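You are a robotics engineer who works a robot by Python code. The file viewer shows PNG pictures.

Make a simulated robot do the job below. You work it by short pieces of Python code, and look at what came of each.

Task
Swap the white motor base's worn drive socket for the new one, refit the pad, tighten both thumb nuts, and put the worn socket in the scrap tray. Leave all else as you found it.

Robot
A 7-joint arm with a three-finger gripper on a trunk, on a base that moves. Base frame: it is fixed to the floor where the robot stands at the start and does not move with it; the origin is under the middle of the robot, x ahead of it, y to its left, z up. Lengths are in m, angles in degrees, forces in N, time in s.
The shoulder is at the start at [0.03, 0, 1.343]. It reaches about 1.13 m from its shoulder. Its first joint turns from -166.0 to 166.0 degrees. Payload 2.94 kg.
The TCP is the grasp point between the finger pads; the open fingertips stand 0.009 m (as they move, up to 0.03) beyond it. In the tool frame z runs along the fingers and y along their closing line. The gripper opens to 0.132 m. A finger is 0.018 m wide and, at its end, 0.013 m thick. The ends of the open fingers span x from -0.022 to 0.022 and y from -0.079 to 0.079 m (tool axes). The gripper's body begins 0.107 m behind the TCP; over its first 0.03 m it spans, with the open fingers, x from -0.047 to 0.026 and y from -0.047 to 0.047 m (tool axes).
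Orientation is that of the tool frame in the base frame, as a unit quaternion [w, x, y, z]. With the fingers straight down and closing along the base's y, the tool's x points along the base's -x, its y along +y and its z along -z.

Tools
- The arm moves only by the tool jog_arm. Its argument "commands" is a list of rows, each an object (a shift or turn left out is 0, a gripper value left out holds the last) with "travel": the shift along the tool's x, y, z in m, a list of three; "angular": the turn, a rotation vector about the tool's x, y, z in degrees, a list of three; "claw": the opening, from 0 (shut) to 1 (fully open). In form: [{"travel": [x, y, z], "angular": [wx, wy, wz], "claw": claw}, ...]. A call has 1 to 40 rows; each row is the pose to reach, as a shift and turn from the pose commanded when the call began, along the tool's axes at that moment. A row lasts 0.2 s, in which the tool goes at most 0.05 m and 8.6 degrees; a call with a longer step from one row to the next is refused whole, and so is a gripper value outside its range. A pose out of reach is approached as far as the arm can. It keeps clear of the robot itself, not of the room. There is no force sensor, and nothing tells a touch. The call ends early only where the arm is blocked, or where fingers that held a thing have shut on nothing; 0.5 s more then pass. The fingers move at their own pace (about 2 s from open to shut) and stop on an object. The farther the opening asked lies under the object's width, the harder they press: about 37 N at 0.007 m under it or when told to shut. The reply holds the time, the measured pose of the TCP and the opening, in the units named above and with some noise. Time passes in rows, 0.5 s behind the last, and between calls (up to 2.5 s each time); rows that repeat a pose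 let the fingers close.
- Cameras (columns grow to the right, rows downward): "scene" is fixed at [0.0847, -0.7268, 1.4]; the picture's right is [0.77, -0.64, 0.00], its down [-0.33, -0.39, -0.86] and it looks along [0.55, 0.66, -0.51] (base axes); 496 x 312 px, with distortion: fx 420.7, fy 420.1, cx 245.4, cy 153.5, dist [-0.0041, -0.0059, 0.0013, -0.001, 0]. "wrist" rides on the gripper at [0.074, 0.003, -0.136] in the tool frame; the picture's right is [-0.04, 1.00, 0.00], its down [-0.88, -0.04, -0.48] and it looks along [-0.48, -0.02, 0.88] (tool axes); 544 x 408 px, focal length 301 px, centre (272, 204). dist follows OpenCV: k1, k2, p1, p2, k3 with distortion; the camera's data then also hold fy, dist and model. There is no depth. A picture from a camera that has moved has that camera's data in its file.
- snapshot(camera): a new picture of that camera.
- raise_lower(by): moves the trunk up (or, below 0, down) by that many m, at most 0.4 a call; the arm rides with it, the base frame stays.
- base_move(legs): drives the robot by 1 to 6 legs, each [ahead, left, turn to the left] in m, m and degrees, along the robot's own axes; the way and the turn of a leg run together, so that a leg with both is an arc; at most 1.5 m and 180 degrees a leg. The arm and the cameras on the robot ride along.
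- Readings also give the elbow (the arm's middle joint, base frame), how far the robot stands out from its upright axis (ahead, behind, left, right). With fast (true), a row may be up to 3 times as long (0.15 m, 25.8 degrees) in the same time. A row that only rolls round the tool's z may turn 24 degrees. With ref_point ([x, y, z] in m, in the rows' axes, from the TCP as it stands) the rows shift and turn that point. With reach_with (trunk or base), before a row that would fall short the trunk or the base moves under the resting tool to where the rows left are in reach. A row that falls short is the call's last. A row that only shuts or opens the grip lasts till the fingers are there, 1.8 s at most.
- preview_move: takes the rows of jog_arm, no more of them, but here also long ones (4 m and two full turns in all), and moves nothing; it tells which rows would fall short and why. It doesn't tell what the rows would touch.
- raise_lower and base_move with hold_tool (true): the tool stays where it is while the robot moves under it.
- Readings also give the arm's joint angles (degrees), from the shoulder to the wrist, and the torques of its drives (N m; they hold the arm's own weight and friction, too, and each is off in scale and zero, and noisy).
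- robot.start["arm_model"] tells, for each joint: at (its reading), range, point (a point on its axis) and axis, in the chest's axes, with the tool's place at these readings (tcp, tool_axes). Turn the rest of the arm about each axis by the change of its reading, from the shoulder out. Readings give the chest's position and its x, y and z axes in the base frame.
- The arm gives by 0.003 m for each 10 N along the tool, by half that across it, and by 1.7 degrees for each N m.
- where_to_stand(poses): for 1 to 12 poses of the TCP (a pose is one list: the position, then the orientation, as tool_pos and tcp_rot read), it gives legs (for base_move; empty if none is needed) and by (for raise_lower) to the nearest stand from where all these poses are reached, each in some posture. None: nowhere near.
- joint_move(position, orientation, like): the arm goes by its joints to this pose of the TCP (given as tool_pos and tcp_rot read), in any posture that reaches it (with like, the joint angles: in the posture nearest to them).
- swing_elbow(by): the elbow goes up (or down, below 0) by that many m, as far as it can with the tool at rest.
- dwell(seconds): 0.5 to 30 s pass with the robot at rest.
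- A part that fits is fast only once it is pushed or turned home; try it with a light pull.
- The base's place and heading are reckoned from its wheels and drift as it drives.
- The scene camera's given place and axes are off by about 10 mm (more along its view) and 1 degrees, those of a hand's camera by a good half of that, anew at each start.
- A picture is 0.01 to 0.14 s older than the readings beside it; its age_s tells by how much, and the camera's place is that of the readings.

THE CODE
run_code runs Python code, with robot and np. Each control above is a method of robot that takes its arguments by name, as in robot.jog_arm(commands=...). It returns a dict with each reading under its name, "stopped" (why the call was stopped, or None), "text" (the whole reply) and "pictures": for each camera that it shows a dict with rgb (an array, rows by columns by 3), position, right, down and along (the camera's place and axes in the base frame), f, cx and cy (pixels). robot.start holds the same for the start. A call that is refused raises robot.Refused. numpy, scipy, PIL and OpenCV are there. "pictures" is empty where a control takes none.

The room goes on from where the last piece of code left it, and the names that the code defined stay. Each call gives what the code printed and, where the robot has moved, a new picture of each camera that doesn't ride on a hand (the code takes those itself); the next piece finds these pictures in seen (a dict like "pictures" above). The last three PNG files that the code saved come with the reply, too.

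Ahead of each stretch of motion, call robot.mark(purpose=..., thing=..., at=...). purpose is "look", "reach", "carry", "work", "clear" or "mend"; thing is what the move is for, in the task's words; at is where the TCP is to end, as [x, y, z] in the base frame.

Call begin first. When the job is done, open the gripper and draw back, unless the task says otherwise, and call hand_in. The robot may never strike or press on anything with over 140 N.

Request:
begin()

```text
The code runs in /workdir/runs/start0.
time_s: 0.0
tool_pos: [0.3154, -0.4226, 1.1527]
tcp_rot: [-0.001, 0.0, 1.0, 0.001]
gripper_width: 0.1321
joint angles: [56.0, 9.7, 28.4, 101.8, 0.1, 39.9, -56.1]
joint torques: [-0.45, -22.03, -19.23, -10.89, 0.09, 0.05, 0.13]
elbow: [0.1475, -0.1723, 1.7127]
trunk travel left (down, up): [-0.406, 0.134]
robot x, y, heading: [-0.0042, 0.0017, 0.1]
stands out: [0.38, 0.27, 0.27, 0.511]
chest position: [0.0035, -0.0027, 1.3422]
chest axes: [[1.0, 0.0, -0.0026], [0.0, 1.0, 0.0022], [0.0026, -0.0022, 1.0]]
at 0 s; pictures: scene
```

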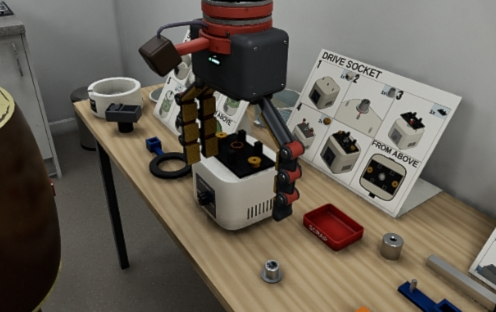

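```python
from PIL import Image
import cv2, json
print(robot.start.keys())
for k,v in robot.start.items():
    if k not in('pictures',): print(k, v)
s=robot.snapshot(camera='scene'); w=robot.snapshot(camera='wrist')
print(w['text'])
ps=s['pictures']['scene']; pw=w['pictures']['wrist']
print({k:v for k,v in ps.items() if k!='rgb'}); print({k:v for k,v in pw.items() if k!='rgb'})
def save(p,name,scale=3,crop=None):
    im=Image.fromarray(np.asarray(p['rgb'] if isinstance(p,dict) else p).astype(np.uint8))
    if crop: im=im.crop(crop)
    im=im.resize((int(im.width*scale),int(im.height*scale)),Image.LANCZOS); im.save(name)
save(ps,'s.png',3); save(pw,'w.png',2.5)
```

```text
dict_keys(['stopped', 'text', 'time_s', 'tool_pos', 'tcp_rot', 'gripper_width', 'joint angles', 'joint torques', 'elbow', 'trunk travel left (down, up)', 'robot x, y, heading', 'stands out', 'chest position', 'chest axes', 'pictures', 'arm_model'])
stopped None
text time_s: 0.0
tool_pos: [0.3154, -0.4226, 1.1527]
tcp_rot: [-0.001, 0.0, 1.0, 0.001]
gripper_width: 0.1321
joint angles: [56.0, 9.7, 28.4, 101.8, 0.1, 39.9, -56.1]
joint torques: [-0.45, -22.03, -19.23, -10.89, 0.09, 0.05, 0.13]
elbow: [0.1475, -0.1723, 1.7127]
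trunk travel left (down, up): [-0.406, 0.134]
robot x, y, heading: [-0.0042, 0.0017, 0.1]
stands out: [0.38, 0.27, 0.27, 0.511]
chest position: [0.0035, -0.0027, 1.3422]
chest axes: [[1.0, 0.0, -0.0026], [0.0, 1.0, 0.0022], [0.0026, -0.0022, 1.0]]
time_s 0.0
tool_pos [0.3154, -0.4226, 1.1527]
tcp_rot [-0.001, 0.0, 1.0, 0.001]
gripper_width 0.1321
joint angles [56.0, 9.7, 28.4, 101.8, 0.1, 39.9, -56.1]
joint torques [-0.45, -22.03, -19.23, -10.89, 0.09, 0.05, 0.13]
elbow [0.1475, -0.1723, 1.7127]
trunk travel left (down, up) [-0.406, 0.134]
robot x, y, heading [-0.0042, 0.0017, 0.1]
stands out [0.38, 0.27, 0.27, 0.511]
chest position [0.0035, -0.0027, 1.3422]
chest axes [[1.0, 0.0, -0.0026], [0.0, 1.0, 0.0022], [0.0026, -0.0022, 1.0]]
arm_model {'at': [56.05, 9.72, 28.44, 101.84, 0.05, 39.9, -56.09], 'range': [[-164.0, 164.0], [-84.0, 118.0], [-26.0, 95.0], [2.0, 147.0], [-164.0, 164.0], [-115.0, 115.0], [-172.0, 172.0]], 'point': [[0.0269, 0.0026, -0.1769], [0.0265, 0.0029, 0.0011], [0.047, -0.0279, 0.2216], [0.142, -0.1693, 0.3723], [0.2074, -0.2663, 0.2983], [0.3088, -0.4164, 0.0838], [0.309, -0.4167, 0.0138]], 'axis': [[0.0026, -0.0022, -1.0], [0.8295, 0.5585, 0.0009], [0.8295, 0.5585, 0.0009], [0.8295, 0.5585, 0.0009], [0.361, -0.5349, -0.7639], [0.8299, 0.5579, 0.0016], [0.0042, -0.0034, -1.0]], 'slides': [False, False, False, False, False, False, False], 'tcp': [0.3099, -0.4173, -0.1842], 'tool_axes': [[-1.0, 0.0, -0.0042], [0.0, 1.0, -0.0034], [0.0042, -0.0034, -1.0]]}
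taken
{'position': array([ 0.0847, -0.7268,  1.4   ]), 'right': array([ 0.7693, -0.6388,  0.    ]), 'down': array([-0.3276, -0.3945, -0.8585]), 'along': array([ 0.5485,  0.6605, -0.5128]), 'f': 420.7, 'cx': 245.4, 'cy': 153.5, 'fy': 420.1, 'dist': array([-0.0041, -0.0059,  0.0013, -0.001 ,  0.    ]), 'model': 'radial', 'age_s': 0.053}
{'position': array([ 0.2421, -0.4211,  1.2883]), 'right': array([ 4.270e-02,  9.991e-01, -3.000e-04]), 'down': array([ 0.8803, -0.0376,  0.4729]), 'along': array([ 0.4725, -0.0205, -0.8811]), 'f': 300.7, 'cx': 272.0, 'cy': 204.0, 'age_s': 0.027}
at 0 s; pictures: s.png, w.png
```

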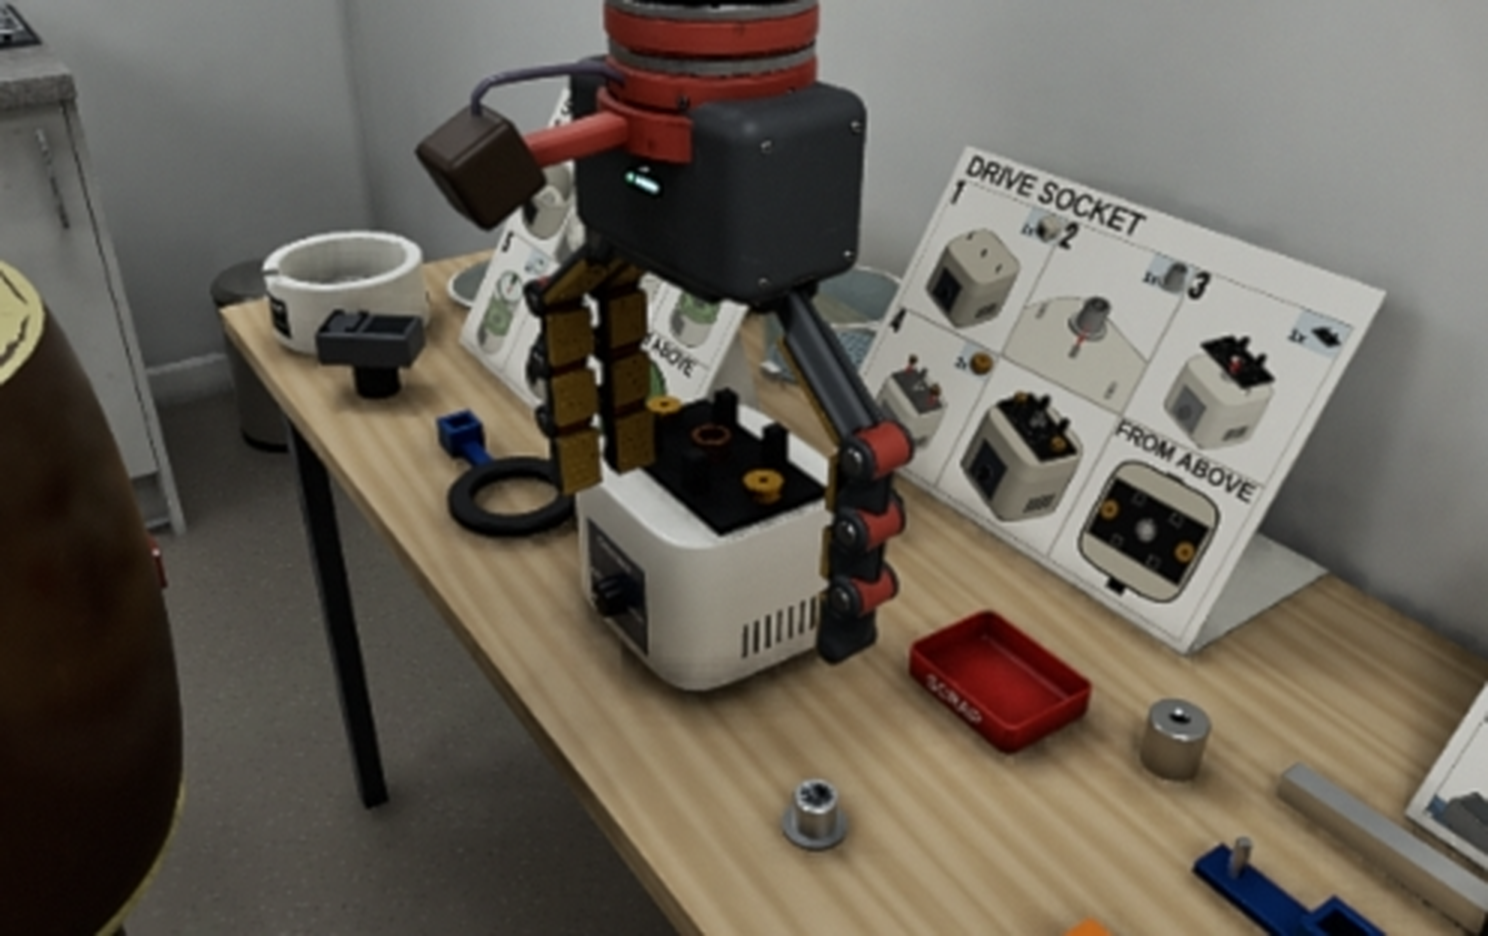

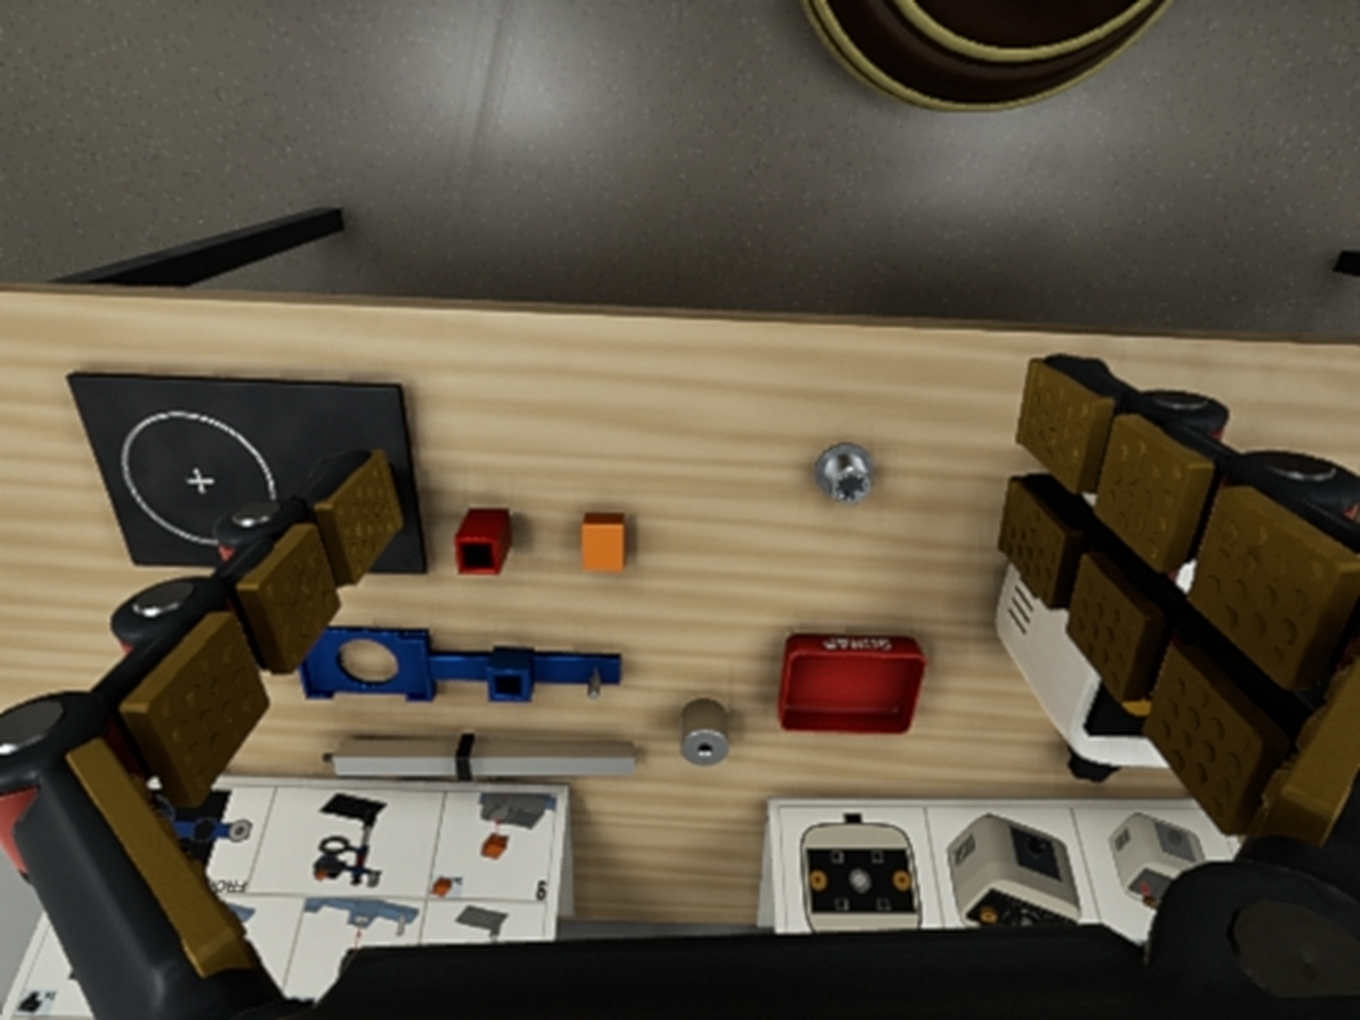

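```python
def snap(cam,n=6):
    ims=[];p=None
    for i in range(n):
        p=robot.snapshot(camera=cam)['pictures'][cam]; ims.append(np.asarray(p['rgb']).astype(np.float32))
    p=dict(p); p['rgb']=np.mean(ims,0); return p
S0=snap('scene',12); W0=snap('wrist',12)
save(S0,'a.png',8,(280,40,470,225)); save(S0,'b.png',10,(180,115,300,240)); save(S0,'c.png',10,(245,190,410,295))
```

```text
at 0 s; pictures: a.png, b.png, c.png
```

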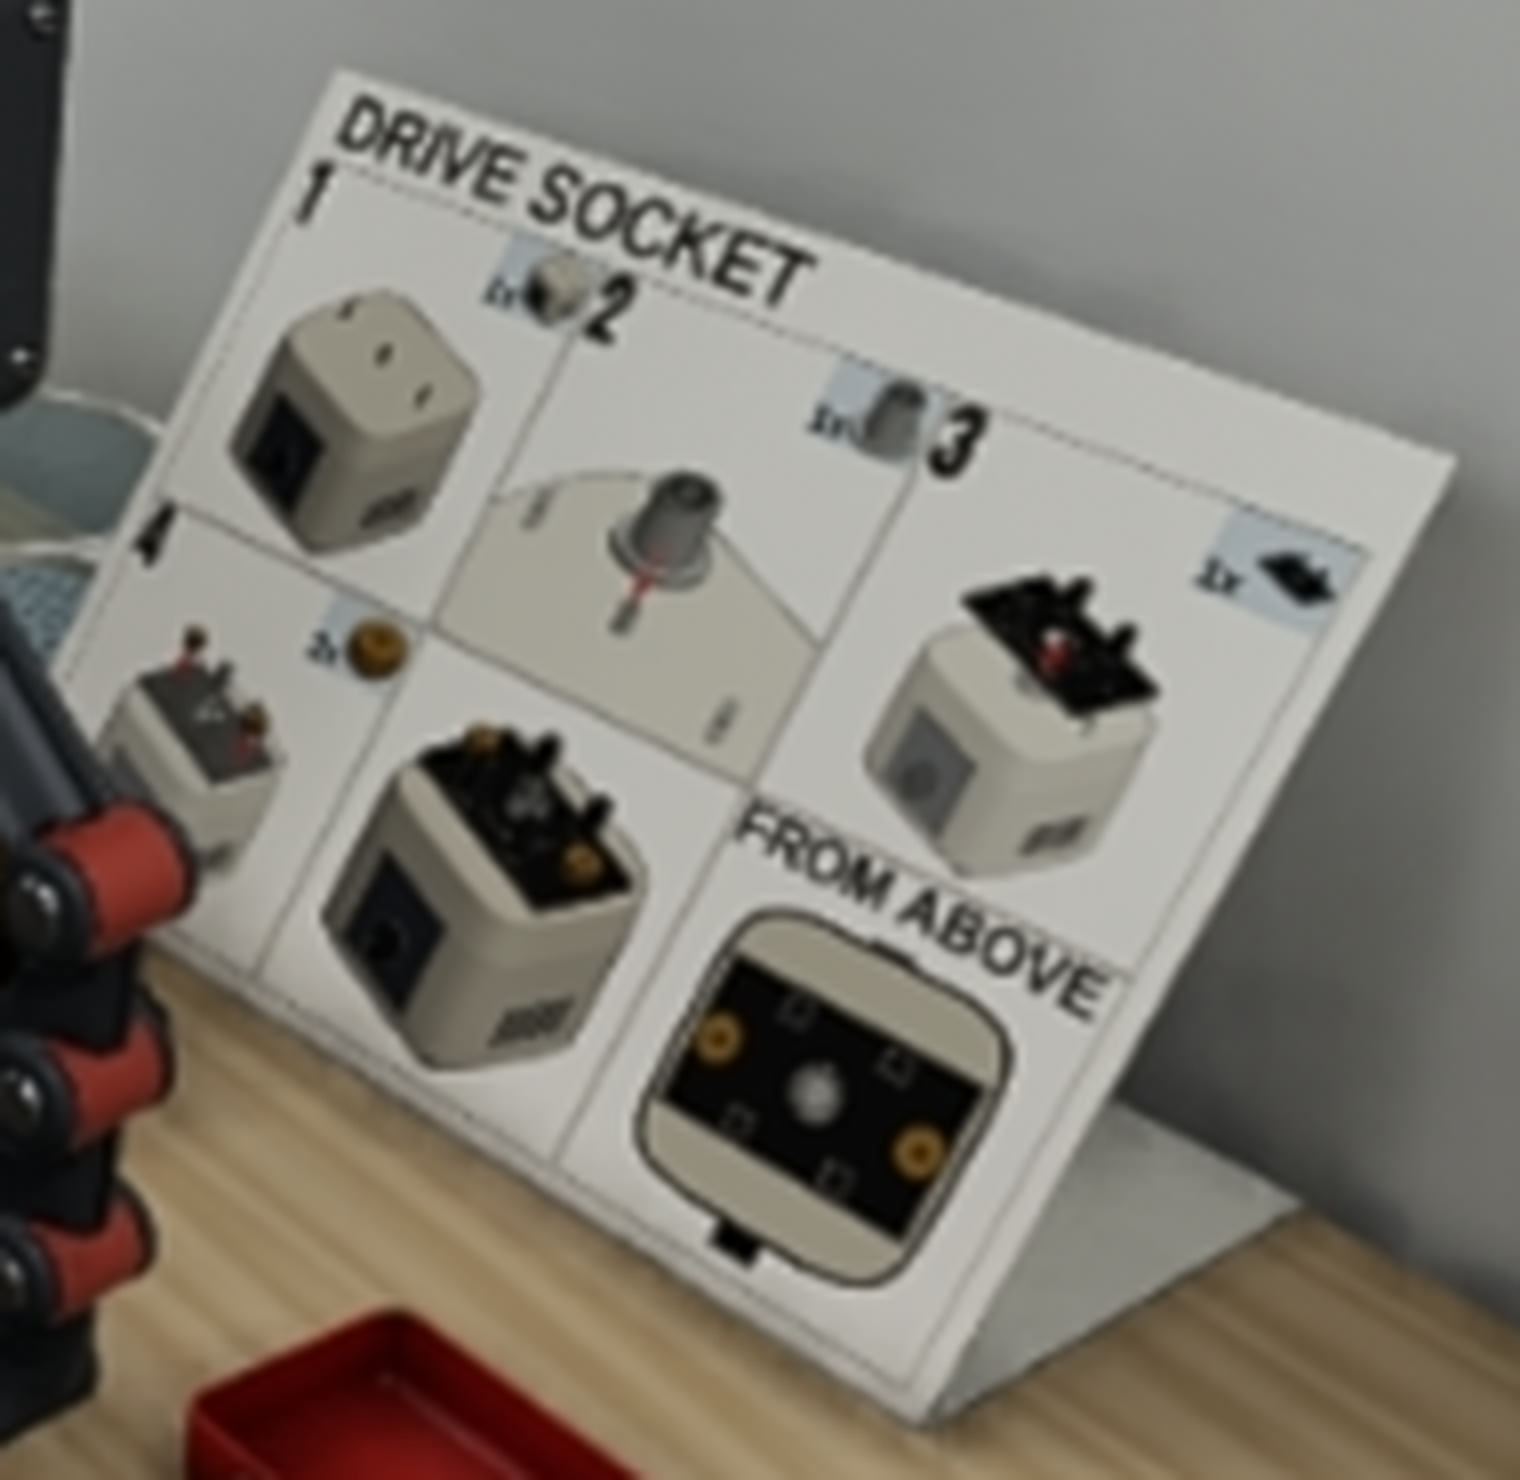

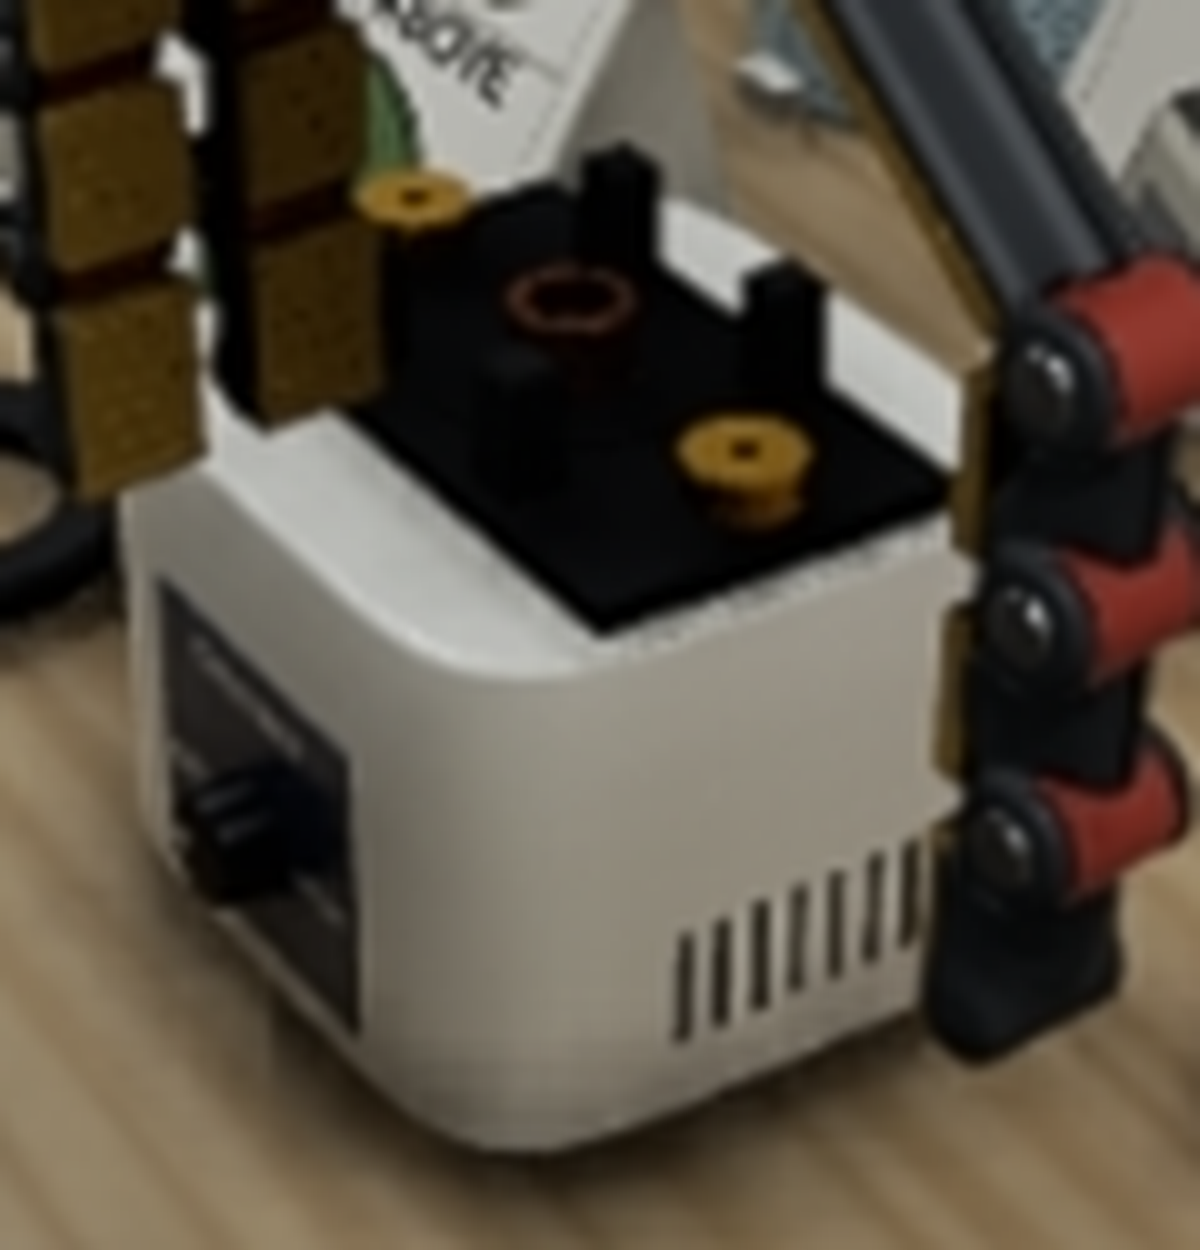

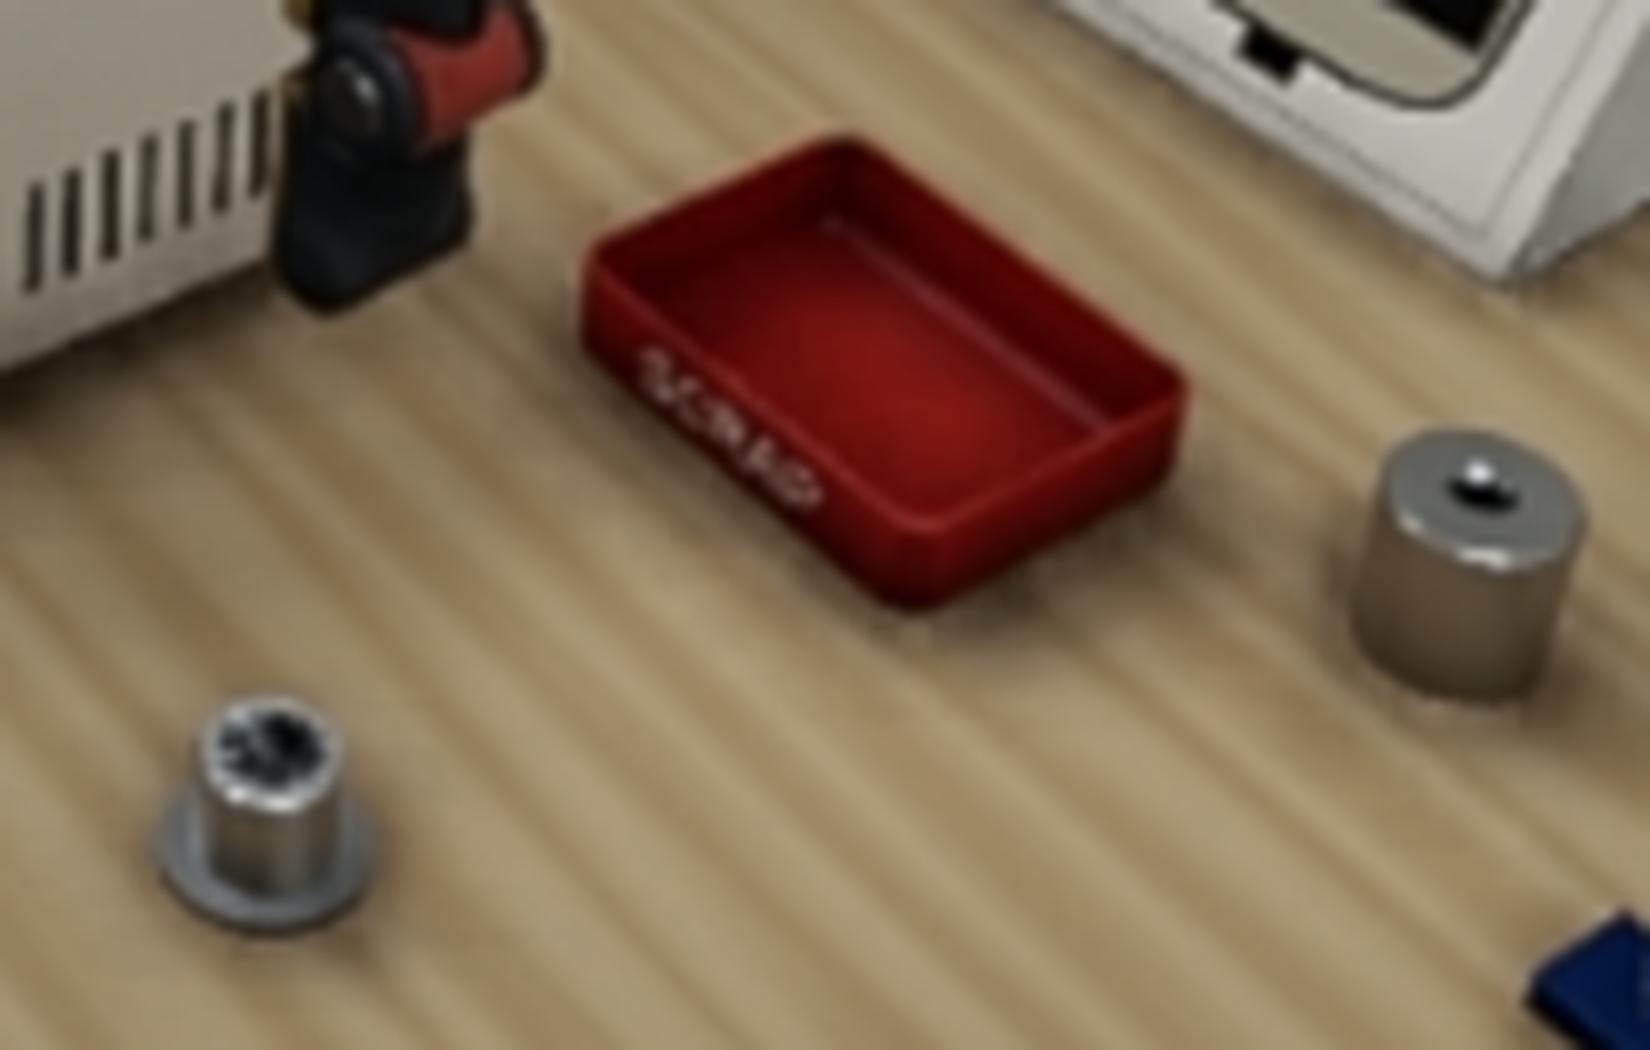

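```python
from scipy.spatial.transform import Rotation as Rot
def ray(p,u,v):
    if 'dist' in p:
        K=np.array([[p['f'],0,p['cx']],[0,p['fy'],p['cy']],[0,0,1]])
        x,y=cv2.undistortPoints(np.array([[[u,v]]],float),K,np.array(p['dist']))[0,0]
    else: x,y=(u-p['cx'])/p['f'],(v-p['cy'])/p['f']
    d=x*np.array(p['right'])+y*np.array(p['down'])+np.array(p['along'])
    return np.array(p['position'],float),d/np.linalg.norm(d)
def tri(*obs):
    A=np.zeros((3,3));b=np.zeros(3);rs=[ray(*o) for o in obs]
    for o,d in rs:
        M=np.eye(3)-np.outer(d,d);A+=M;b+=M@o
    X=np.linalg.solve(A,b)
    return X,[float(np.linalg.norm(np.cross(X-o,d))) for o,d in rs]
def onz(p,u,v,z):
    o,d=ray(p,u,v);return o+d*(z-o[2])/d[2]
def proj(p,X):
    X=np.asarray(X,float);d=X-np.array(p['position']);z=d@np.array(p['along'])
    x=d@np.array(p['right'])/z;y=d@np.array(p['down'])/z
    if 'dist' in p:
        k1,k2,p1,p2,k3=p['dist'];r2=x*x+y*y;f=1+k1*r2+k2*r2*r2
        x,y=x*f+2*p1*x*y+p2*(r2+2*x*x),y*f+p1*(r2+2*y*y)+2*p2*x*y
    return np.stack([p['cx']+p['f']*x,p['cy']+p.get('fy',p['f'])*y],-1)
np.set_printoptions(precision=4,suppress=True,linewidth=150)
print(tri((S0,272.1,264.9),(W0,340.4,194.4)))
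print(tri((S0,393.2,239.3),(W0,282,299.2)))
print('tray',tri((S0,336.5,242.7),(W0,315.5,256)), tri((S0,364,228.5),(W0,312,291.5)), tri((S0,329.5,203.3),(W0,364,292.5)),tri((S0,303.5,215.5),(W0,369.5,260)))
print('card corner',tri((S0,395.5,218),(W0,307.5,320)))
save(W0,'a.png',6,(260,160,480,380))
```

```text
(array([ 0.4937, -0.3089,  0.8003]), [0.004119559013763662, 0.004119559013763611])
(array([ 0.7349, -0.4204,  0.8073]), [0.0015199412656992316, 0.0015199412656988764])
tray (array([ 0.633 , -0.3504,  0.8018]), [0.005590908306639694, 0.00559090830663978]) (array([ 0.7293, -0.3536,  0.7939]), [0.0007734869426744953, 0.0007734869426741961]) (array([ 0.7622, -0.23  ,  0.7713]), [0.0009106991914276254, 0.0009106991914276866]) (array([ 0.662 , -0.2328,  0.784 ]), [0.005163144748377371, 0.005163144748377172])
card corner (array([ 0.8517, -0.359 ,  0.7638]), [0.002502892384750518, 0.0025028923847503523])
at 0 s; pictures: a.png
```

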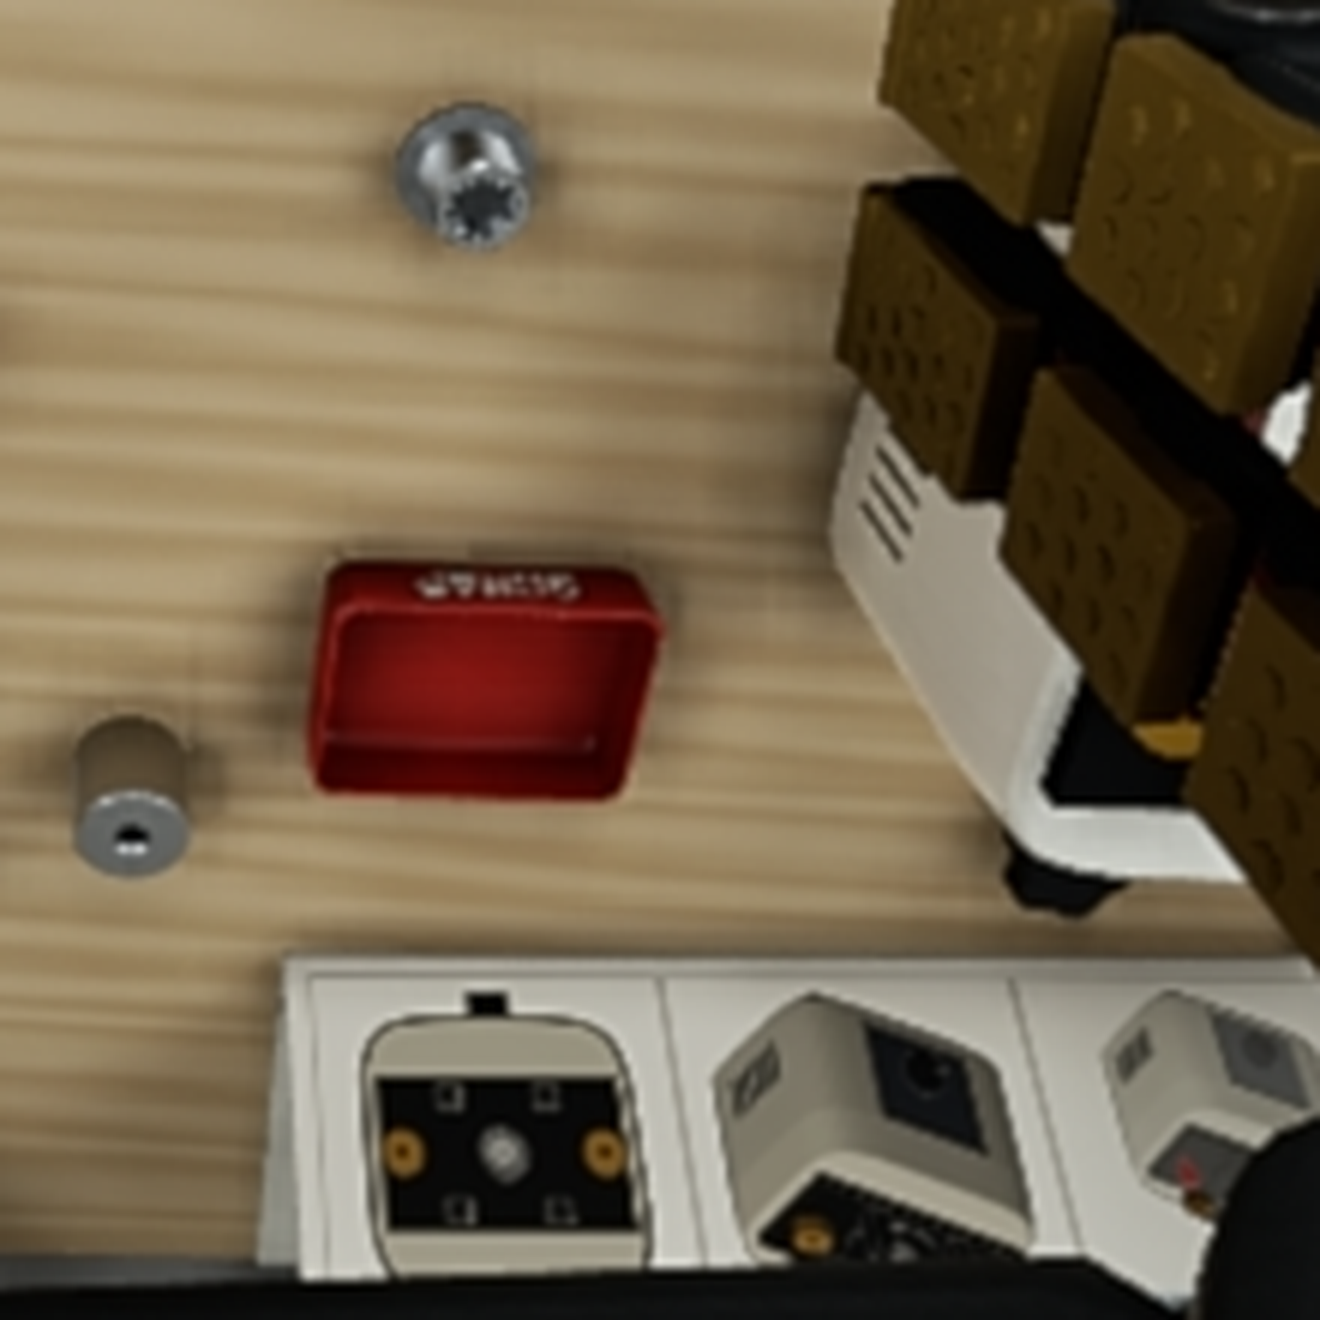

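```python
print(tri((S0,276,163.5),(W0,434.2,293.8)))
print(tri((S0,254.5,160),(W0,459,280)))
for z in (0.90,0.92,0.94):
    print(z,'nutR',onz(S0,254.5,160,z),'nutL',onz(S0,221.3,134.7,z),'sock',onz(S0,237,145,z))
print('base corner',onz(S0,232,230.5,0.765))
print('edge',onz(W0,0,115,0.76),onz(W0,543,136,0.76))
```

```text
(array([ 0.6577, -0.1444,  0.8854]), [0.001912154383104624, 0.0019121543831044834])
(array([ 0.6139, -0.1186,  0.8995]), [0.0026143250932561986, 0.0026143250932564002])
0.9 nutR [ 0.617 -0.118  0.9  ] nutL [0.6318 0.0266 0.9   ] sock [ 0.6294 -0.0393  0.9   ]
0.92 nutR [ 0.5957 -0.1423  0.92  ] nutL [ 0.61   -0.0036  0.92  ] sock [ 0.6077 -0.0668  0.92  ]
0.94 nutR [ 0.5744 -0.1667  0.94  ] nutL [ 0.5881 -0.0337  0.94  ] sock [ 0.5859 -0.0943  0.94  ]
base corner [ 0.5244 -0.1501  0.765 ]
edge [ 0.3318 -0.8937  0.76  ] [0.4088 0.0538 0.76  ]
at 0 s; pictures: none, as the robot has not moved
```

```python
r=robot.snapshot(camera='wrist'); print(r.keys())
for i in range(4):
    p=robot.snapshot(camera='wrist')['pictures']['wrist']; print(p['position'],p['right'],p['along'])
def q2R(q): return Rot.from_quat([q[1],q[2],q[3],q[0]]).as_matrix()
def R2q(R):
    q=Rot.from_matrix(R).as_quat(); return [q[3],q[0],q[1],q[2]]
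R0=np.diag([-1.,1,-1])
def Ry(yaw): return Rot.from_euler('z',yaw,degrees=True).as_matrix()@R0
CMD={'p':np.array(robot.start['tool_pos']),'R':q2R(robot.start['tcp_rot']),'yaw':0.0,'w':0.132}
def mkrows(poses):
    rows=[]
    for p,R,w in poses:
        row={'travel':(CMD['R'].T@(p-CMD['p'])).tolist(),'angular':Rot.from_matrix(CMD['R'].T@R).as_rotvec(degrees=True).tolist()}
        if w is not None: row['claw']=float(np.clip(w/0.132,0,1))
        rows.append(row)
    return rows
rows=mkrows([(np.array([0.5,-0.2,1.09]),Ry(-45),None),(np.array([0.6,-0.13,1.03]),Ry(-110),None),(np.array([0.615,-0.12,0.97]),Ry(-170),None),(np.array([0.615,-0.12,0.92]),Ry(-170),None)])
print(robot.preview_move(commands=rows))
```

```text
dict_keys(['stopped', 'text', 'taken', 'pictures'])
[ 0.2421 -0.4211  1.2883] [ 0.0427  0.9991 -0.0003] [ 0.4725 -0.0205 -0.8811]
[ 0.2421 -0.4211  1.2883] [ 0.0427  0.9991 -0.0003] [ 0.4725 -0.0205 -0.8811]
[ 0.2421 -0.4211  1.2883] [ 0.0427  0.9991 -0.0003] [ 0.4725 -0.0205 -0.8811]
[ 0.2421 -0.4211  1.2883] [ 0.0427  0.9991 -0.0003] [ 0.4725 -0.0205 -0.8811]
{'stopped': None, 'text': 'every row is in reach', 'every row is in reach': '', 'pictures': {}}
at 0 s; pictures: scene
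```

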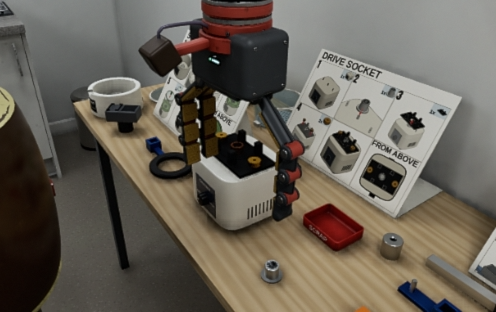

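```python
LOG=[]; VIEWS={'W0':W0}
def show(r):
    print('t',r.get('time_s'),'stop',r['stopped'],'pos',np.array(r['tool_pos']),'err mm',(np.array(r['tool_pos'])-CMD['p'])*1000,
          'rot err',Rot.from_matrix(q2R(r['tcp_rot'])@CMD['R'].T).as_rotvec(degrees=True).round(2),'w',r['gripper_width'])
    print('  q',r['joint angles'],'tau',r['joint torques'])
def run(poses,fast=False,quiet=False):
    # poses: (p, yaw, w)
    P=[(np.array(p,float),Ry(y),w) for p,y,w in poses]
    kw={'fast':True} if fast else {}
    r=robot.jog_arm(commands=mkrows(P),**kw)
    CMD['p'],CMD['R']=P[-1][0],P[-1][1]; CMD['yaw']=poses[-1][1]
    for p,y,w in poses:
        if w is not None: CMD['w']=w
    LOG.append({k:v for k,v in r.items() if k!='pictures'}); LOG[-1]['cmd']=dict(CMD)
    if not quiet or r['stopped']: show(r)
    if r['stopped']: print(r['text'])
    return r
def path(wps,v=0.035,om=8.0,blend=0.03,nmin=2):
    # wps: list of (p,yaw,w); smooth path from the commanded pose with rounded corners and eased ends
    pts=[np.r_[CMD['p'],CMD['yaw'],CMD['w']]]
    for p,y,w in wps: pts.append(np.r_[p,pts[-1][3] if y is None else y,pts[-1][4] if w is None else w])
    pts=np.array(pts)
    dense=[pts[0]];cur=pts[0]
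    for i in range(1,len(pts)):
        if i<len(pts)-1:
            l0=np.linalg.norm(pts[i][:3]-pts[i-1][:3])+1e-9;l1=np.linalg.norm(pts[i+1][:3]-pts[i][:3])+1e-9
            a=pts[i]+(pts[i-1]-pts[i])*min(.5,blend/l0);b=pts[i]+(pts[i+1]-pts[i])*min(.5,blend/l1)
            dense+= [cur+(a-cur)*t for t in np.linspace(0,1,40)[1:]]
            dense+= [(1-t)**2*a+2*t*(1-t)*pts[i]+t*t*b for t in np.linspace(0,1,30)[1:]];cur=b
        else: dense+=[cur+(pts[i]-cur)*t for t in np.linspace(0,1,40)[1:]]
    D=np.array(dense);d=np.diff(D,axis=0)
    c=np.maximum(np.linalg.norm(d[:,:3],axis=1)/v,np.abs(d[:,3])/om)+1e-9
    s=np.r_[0,np.cumsum(c)];T=s[-1]
    n=max(nmin,int(np.ceil(T)))
    while True:
        k=np.arange(n);sp=np.minimum(1,np.minimum(k+1,n-k)/2.5)
        if sp.sum()>=T: break
        n+=1
    ss=np.cumsum(sp)/sp.sum()*T
    out=np.stack([np.interp(ss,s,D[:,j]) for j in range(5)],1)
    chg=any(w is not None for _,_,w in wps)
    return [(o[:3],float(o[3]),float(o[4]) if chg else None) for o in out]
def move(wps,**kw):
    q=kw.pop('quiet',False);f=kw.pop('fast',False)
    P=path(wps,**kw); assert len(P)<=40,len(P)
    return run(P,quiet=q,fast=f)
def look(name,n=6):
    p=snap('wrist',n);p['cmd']=dict(CMD);p['read']=LOG[-1];VIEWS[name]=p;return p
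W0['cmd']=dict(CMD);W0['read']={k:v for k,v in robot.start.items() if k!='pictures'}
robot.mark(purpose='reach',thing='right thumb nut',at=[0.615,-0.12,0.92])
r=move([([0.52,-0.17,1.07],-35,None)])
print(r['pictures'].keys())
W1=look('W1');S1=snap('scene',12)
save(W1,'w.png',2.5);save(S1,'s.png',3)
```

```text
t 3.6 stop None pos [ 0.5205 -0.1711  1.0708] err mm [ 0.5 -1.1  0.8] rot err [-0.18 -0.18 -0.02] w 0.1321
  q [19.3, 16.4, 32.8, 99.0, 0.0, 31.3, 15.7] tau [-0.96, -24.32, -19.41, -9.34, 0.13, -0.02, 0.16]
dict_keys([])
at 4 s; pictures: scene, w.png, s.png
```

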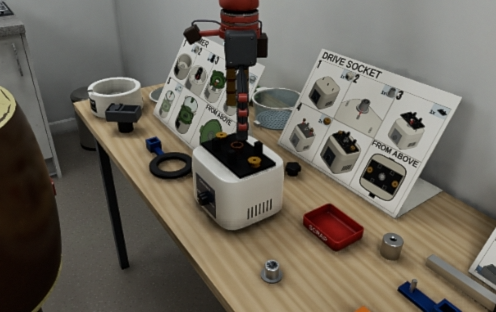

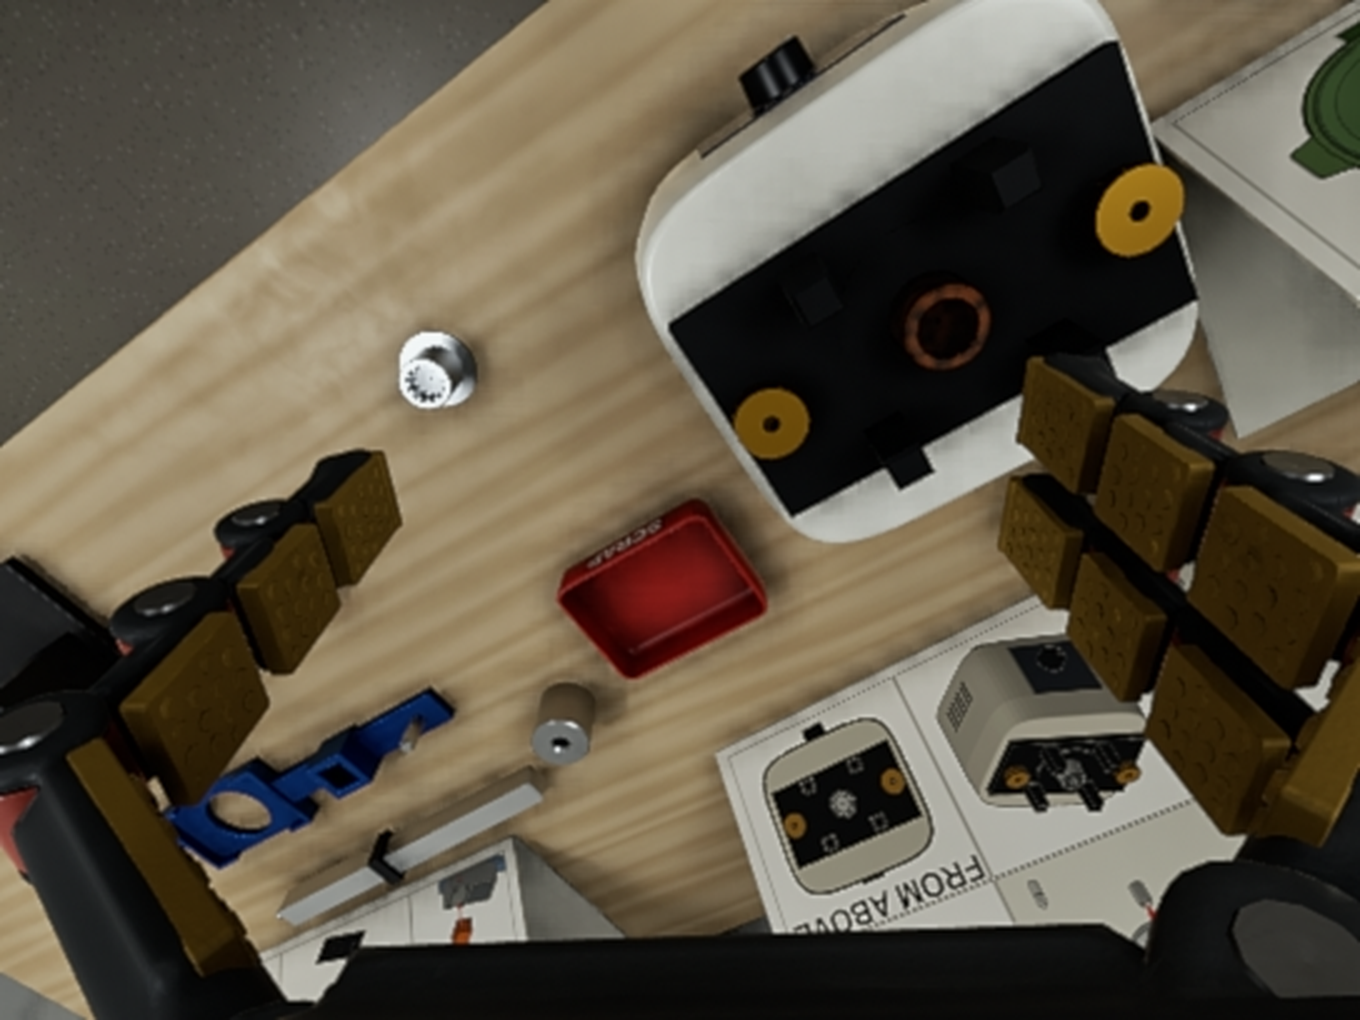

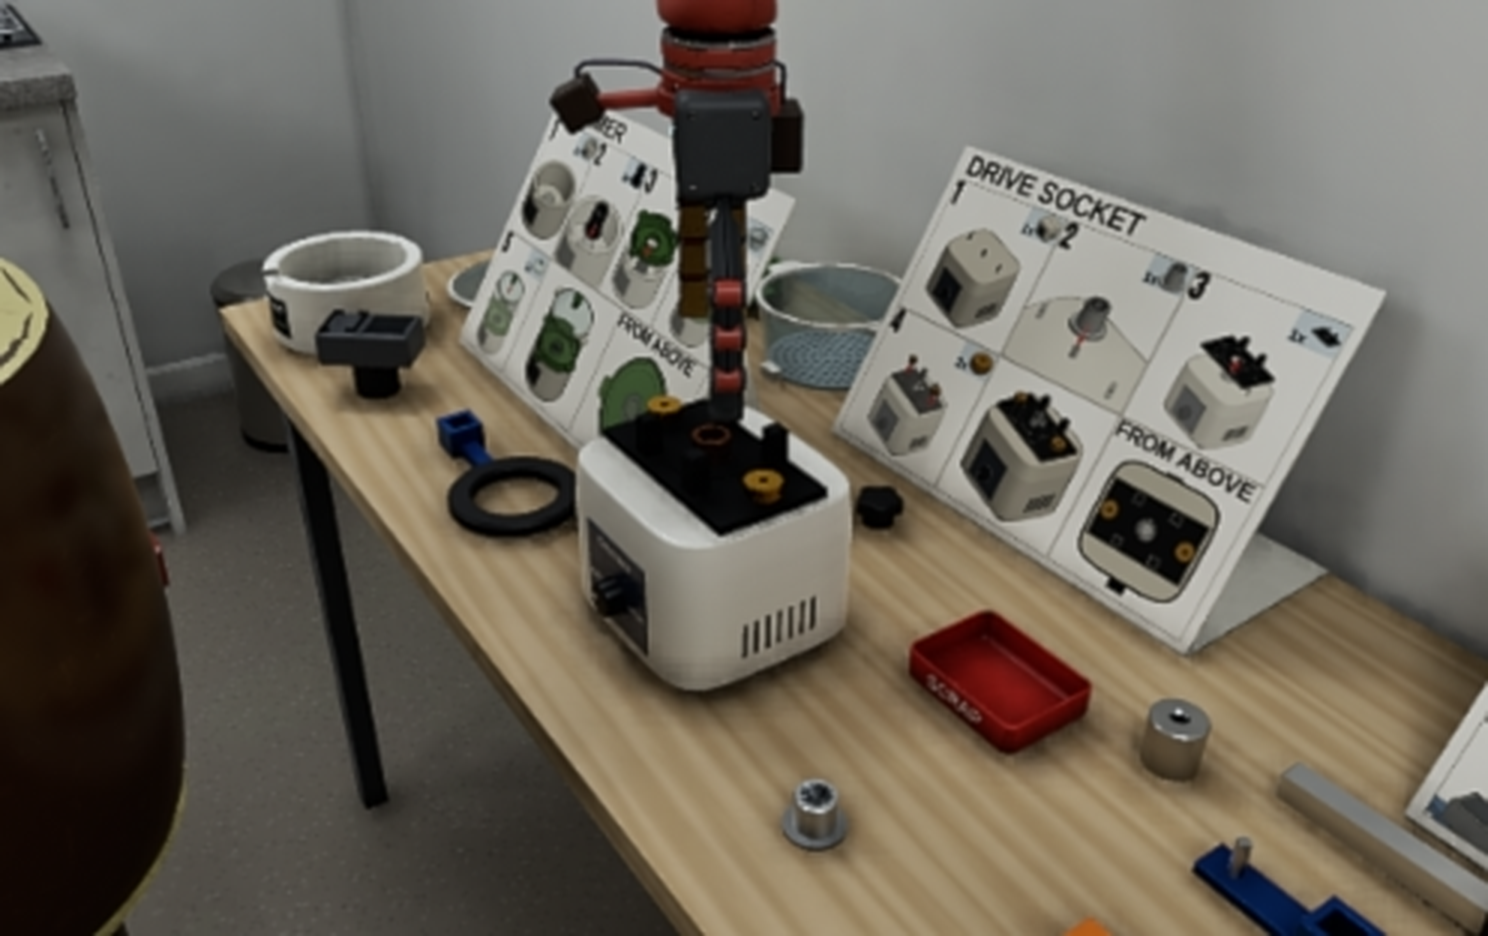

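```python
def camR(p): return np.stack([p['right'],p['down'],p['along']],1)
for p in (W0,W1):
    Rt=q2R(p['read']['tcp_rot']);t=np.array(p['read']['tool_pos'])
    print(Rt.T@(p['position']-t), Rot.from_matrix(Rt.T@camR(p)).as_rotvec(degrees=True))
def gam(p,g=0.5): return 255*(np.asarray(p['rgb'])/255.)**g
print('nutR',tri((S1,254.5,160),(W1,772/2.5,424/2.5)))
print('nutL',tri((S1,221.3,134.7),(W1,1140/2.5,210/2.5)))
print('sock',tri((S1,237,145),(W1,948/2.5,326/2.5)))
print('cyl',tri((W0,282,299.2),(W1,560/2.5,742/2.5)))
print('new',tri((W0,340.4,194.4),(W1,425/2.5,384/2.5)))
save(gam(W1),'a.png',5,(250,0,490,230));save(gam(S1),'b.png',12,(185,120,295,200))
```

```text
[ 0.0736  0.0018 -0.1354] [-21.7652 -22.916   90.3491]
[ 0.0744  0.0025 -0.1373] [-21.9281 -22.7603  90.3635]
nutR (array([ 0.5718, -0.1654,  0.9388]), [0.003109373467745578, 0.0031093734677456026])
nutL (array([ 0.5877, -0.0239,  0.9344]), [0.0061668131765812, 0.006166813176581235])
sock (array([ 0.5799, -0.0947,  0.9404]), [0.004754534067583672, 0.0047545340675837185])
cyl (array([ 0.7126, -0.4213,  0.8344]), [0.0024934718804324307, 0.002493471880432229])
new (array([ 0.4815, -0.3139,  0.821 ]), [0.0027409009439886196, 0.0027409009439885563])
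at 4 s; pictures: a.png, b.png
```

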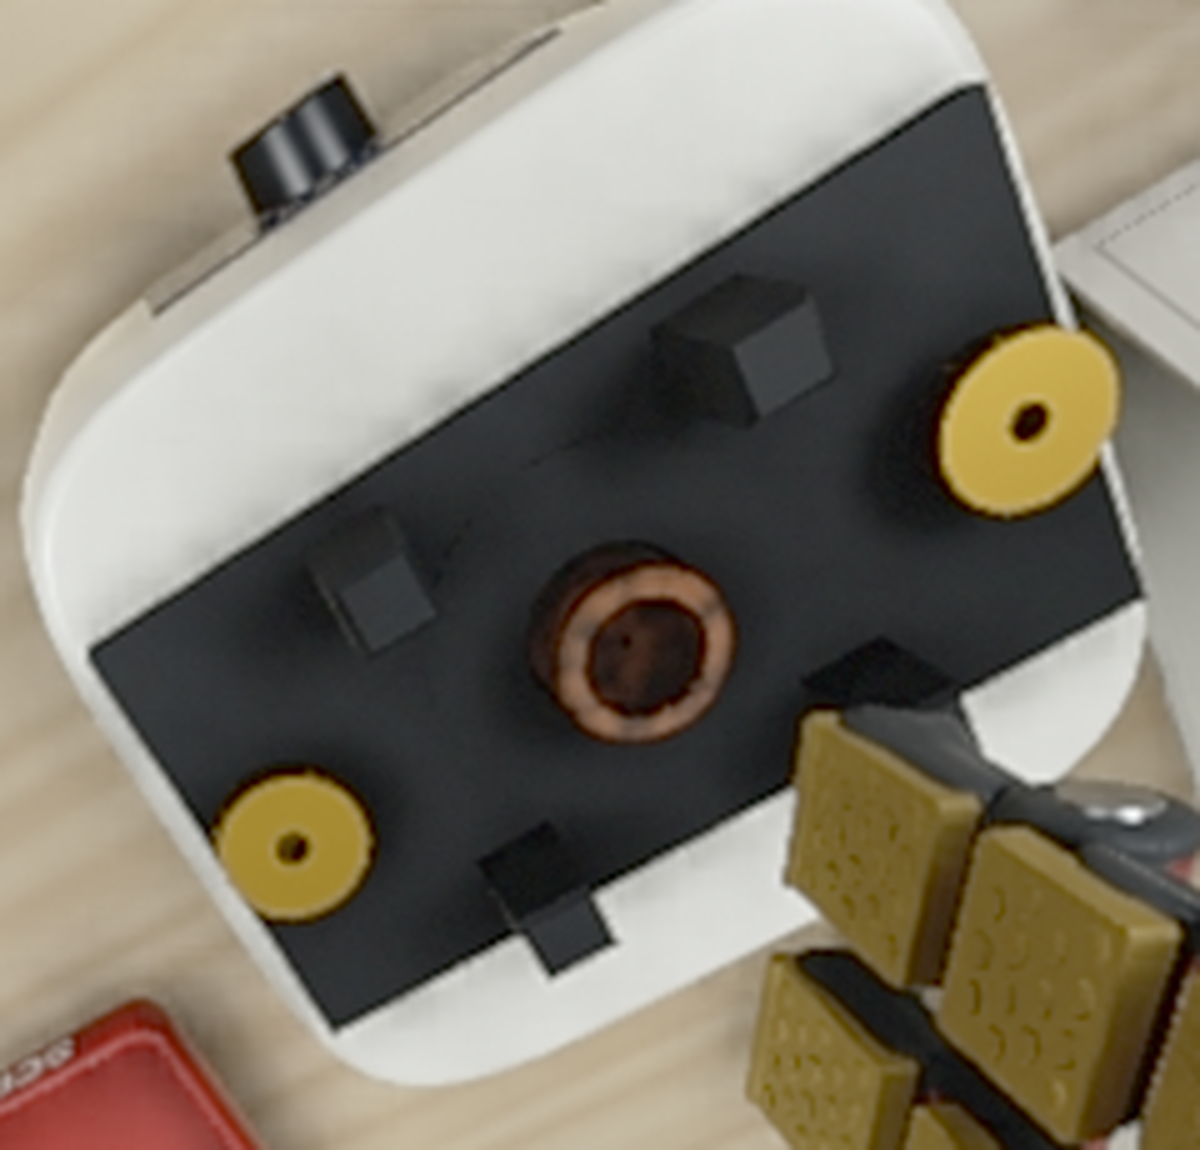

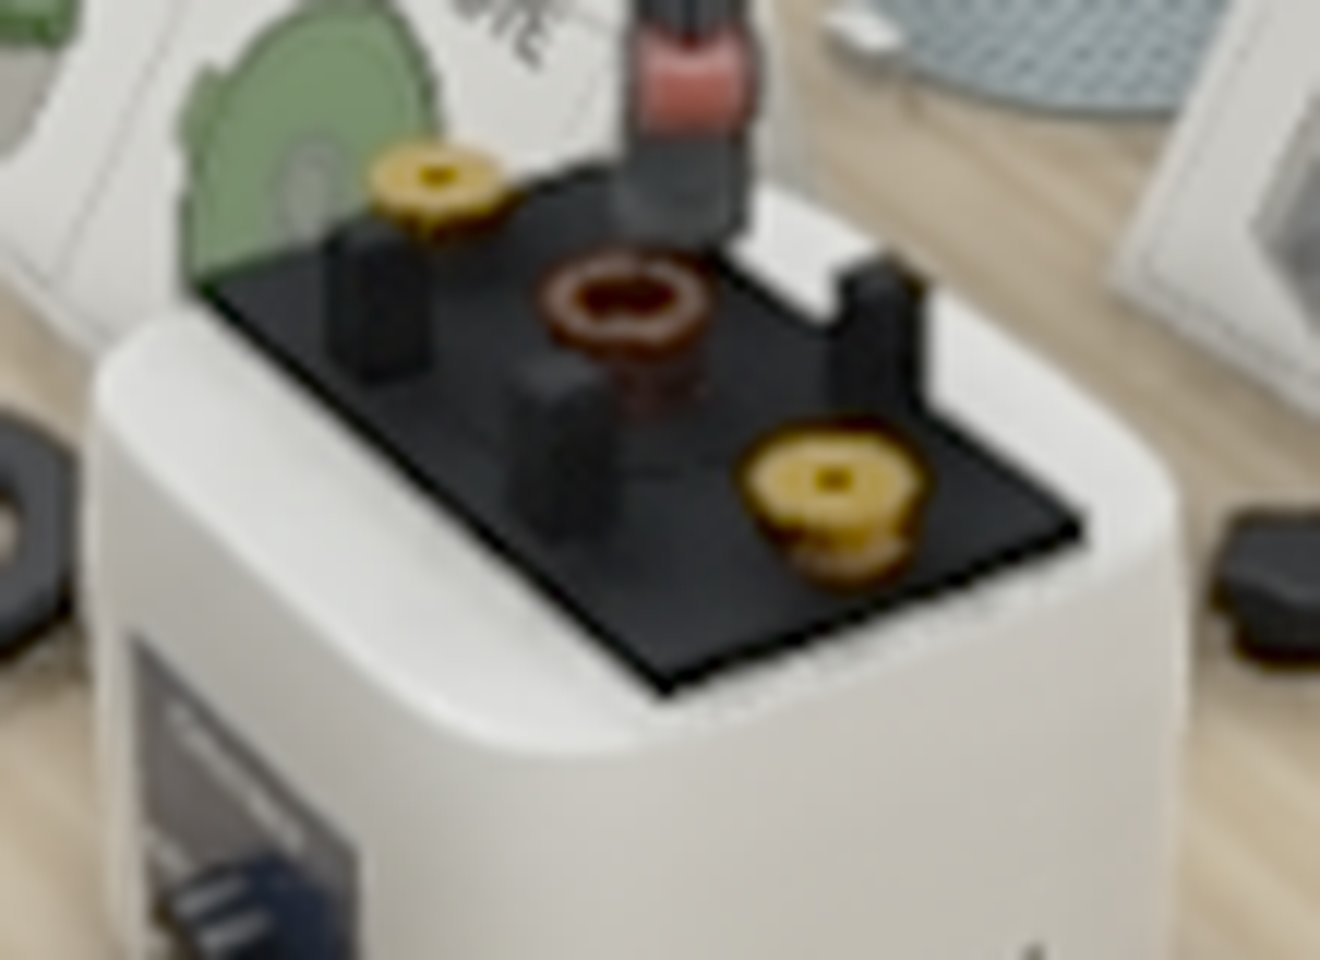

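```python
robot.mark(purpose='reach',thing='right thumb nut',at=[0.572,-0.165,0.955])
r=move([([0.555,-0.165,1.04],-110,0.095)])
W2=look('W2');S2=snap('scene',12)
save(gam(W2,.7),'w.png',2.5);save(S2,'s.png',3)
```

```text
t 6.2 stop None pos [ 0.5545 -0.1634  1.042 ] err mm [-0.5  1.6  2. ] rot err [-0.41 -0.01 -0.36] w 0.0966
  q [17.3, 22.1, 32.8, 93.4, -0.6, 31.3, 93.5] tau [-0.6, -27.04, -19.97, -9.35, -0.05, -0.24, 0.09]
at 6 s; pictures: scene, w.png, s.png
```

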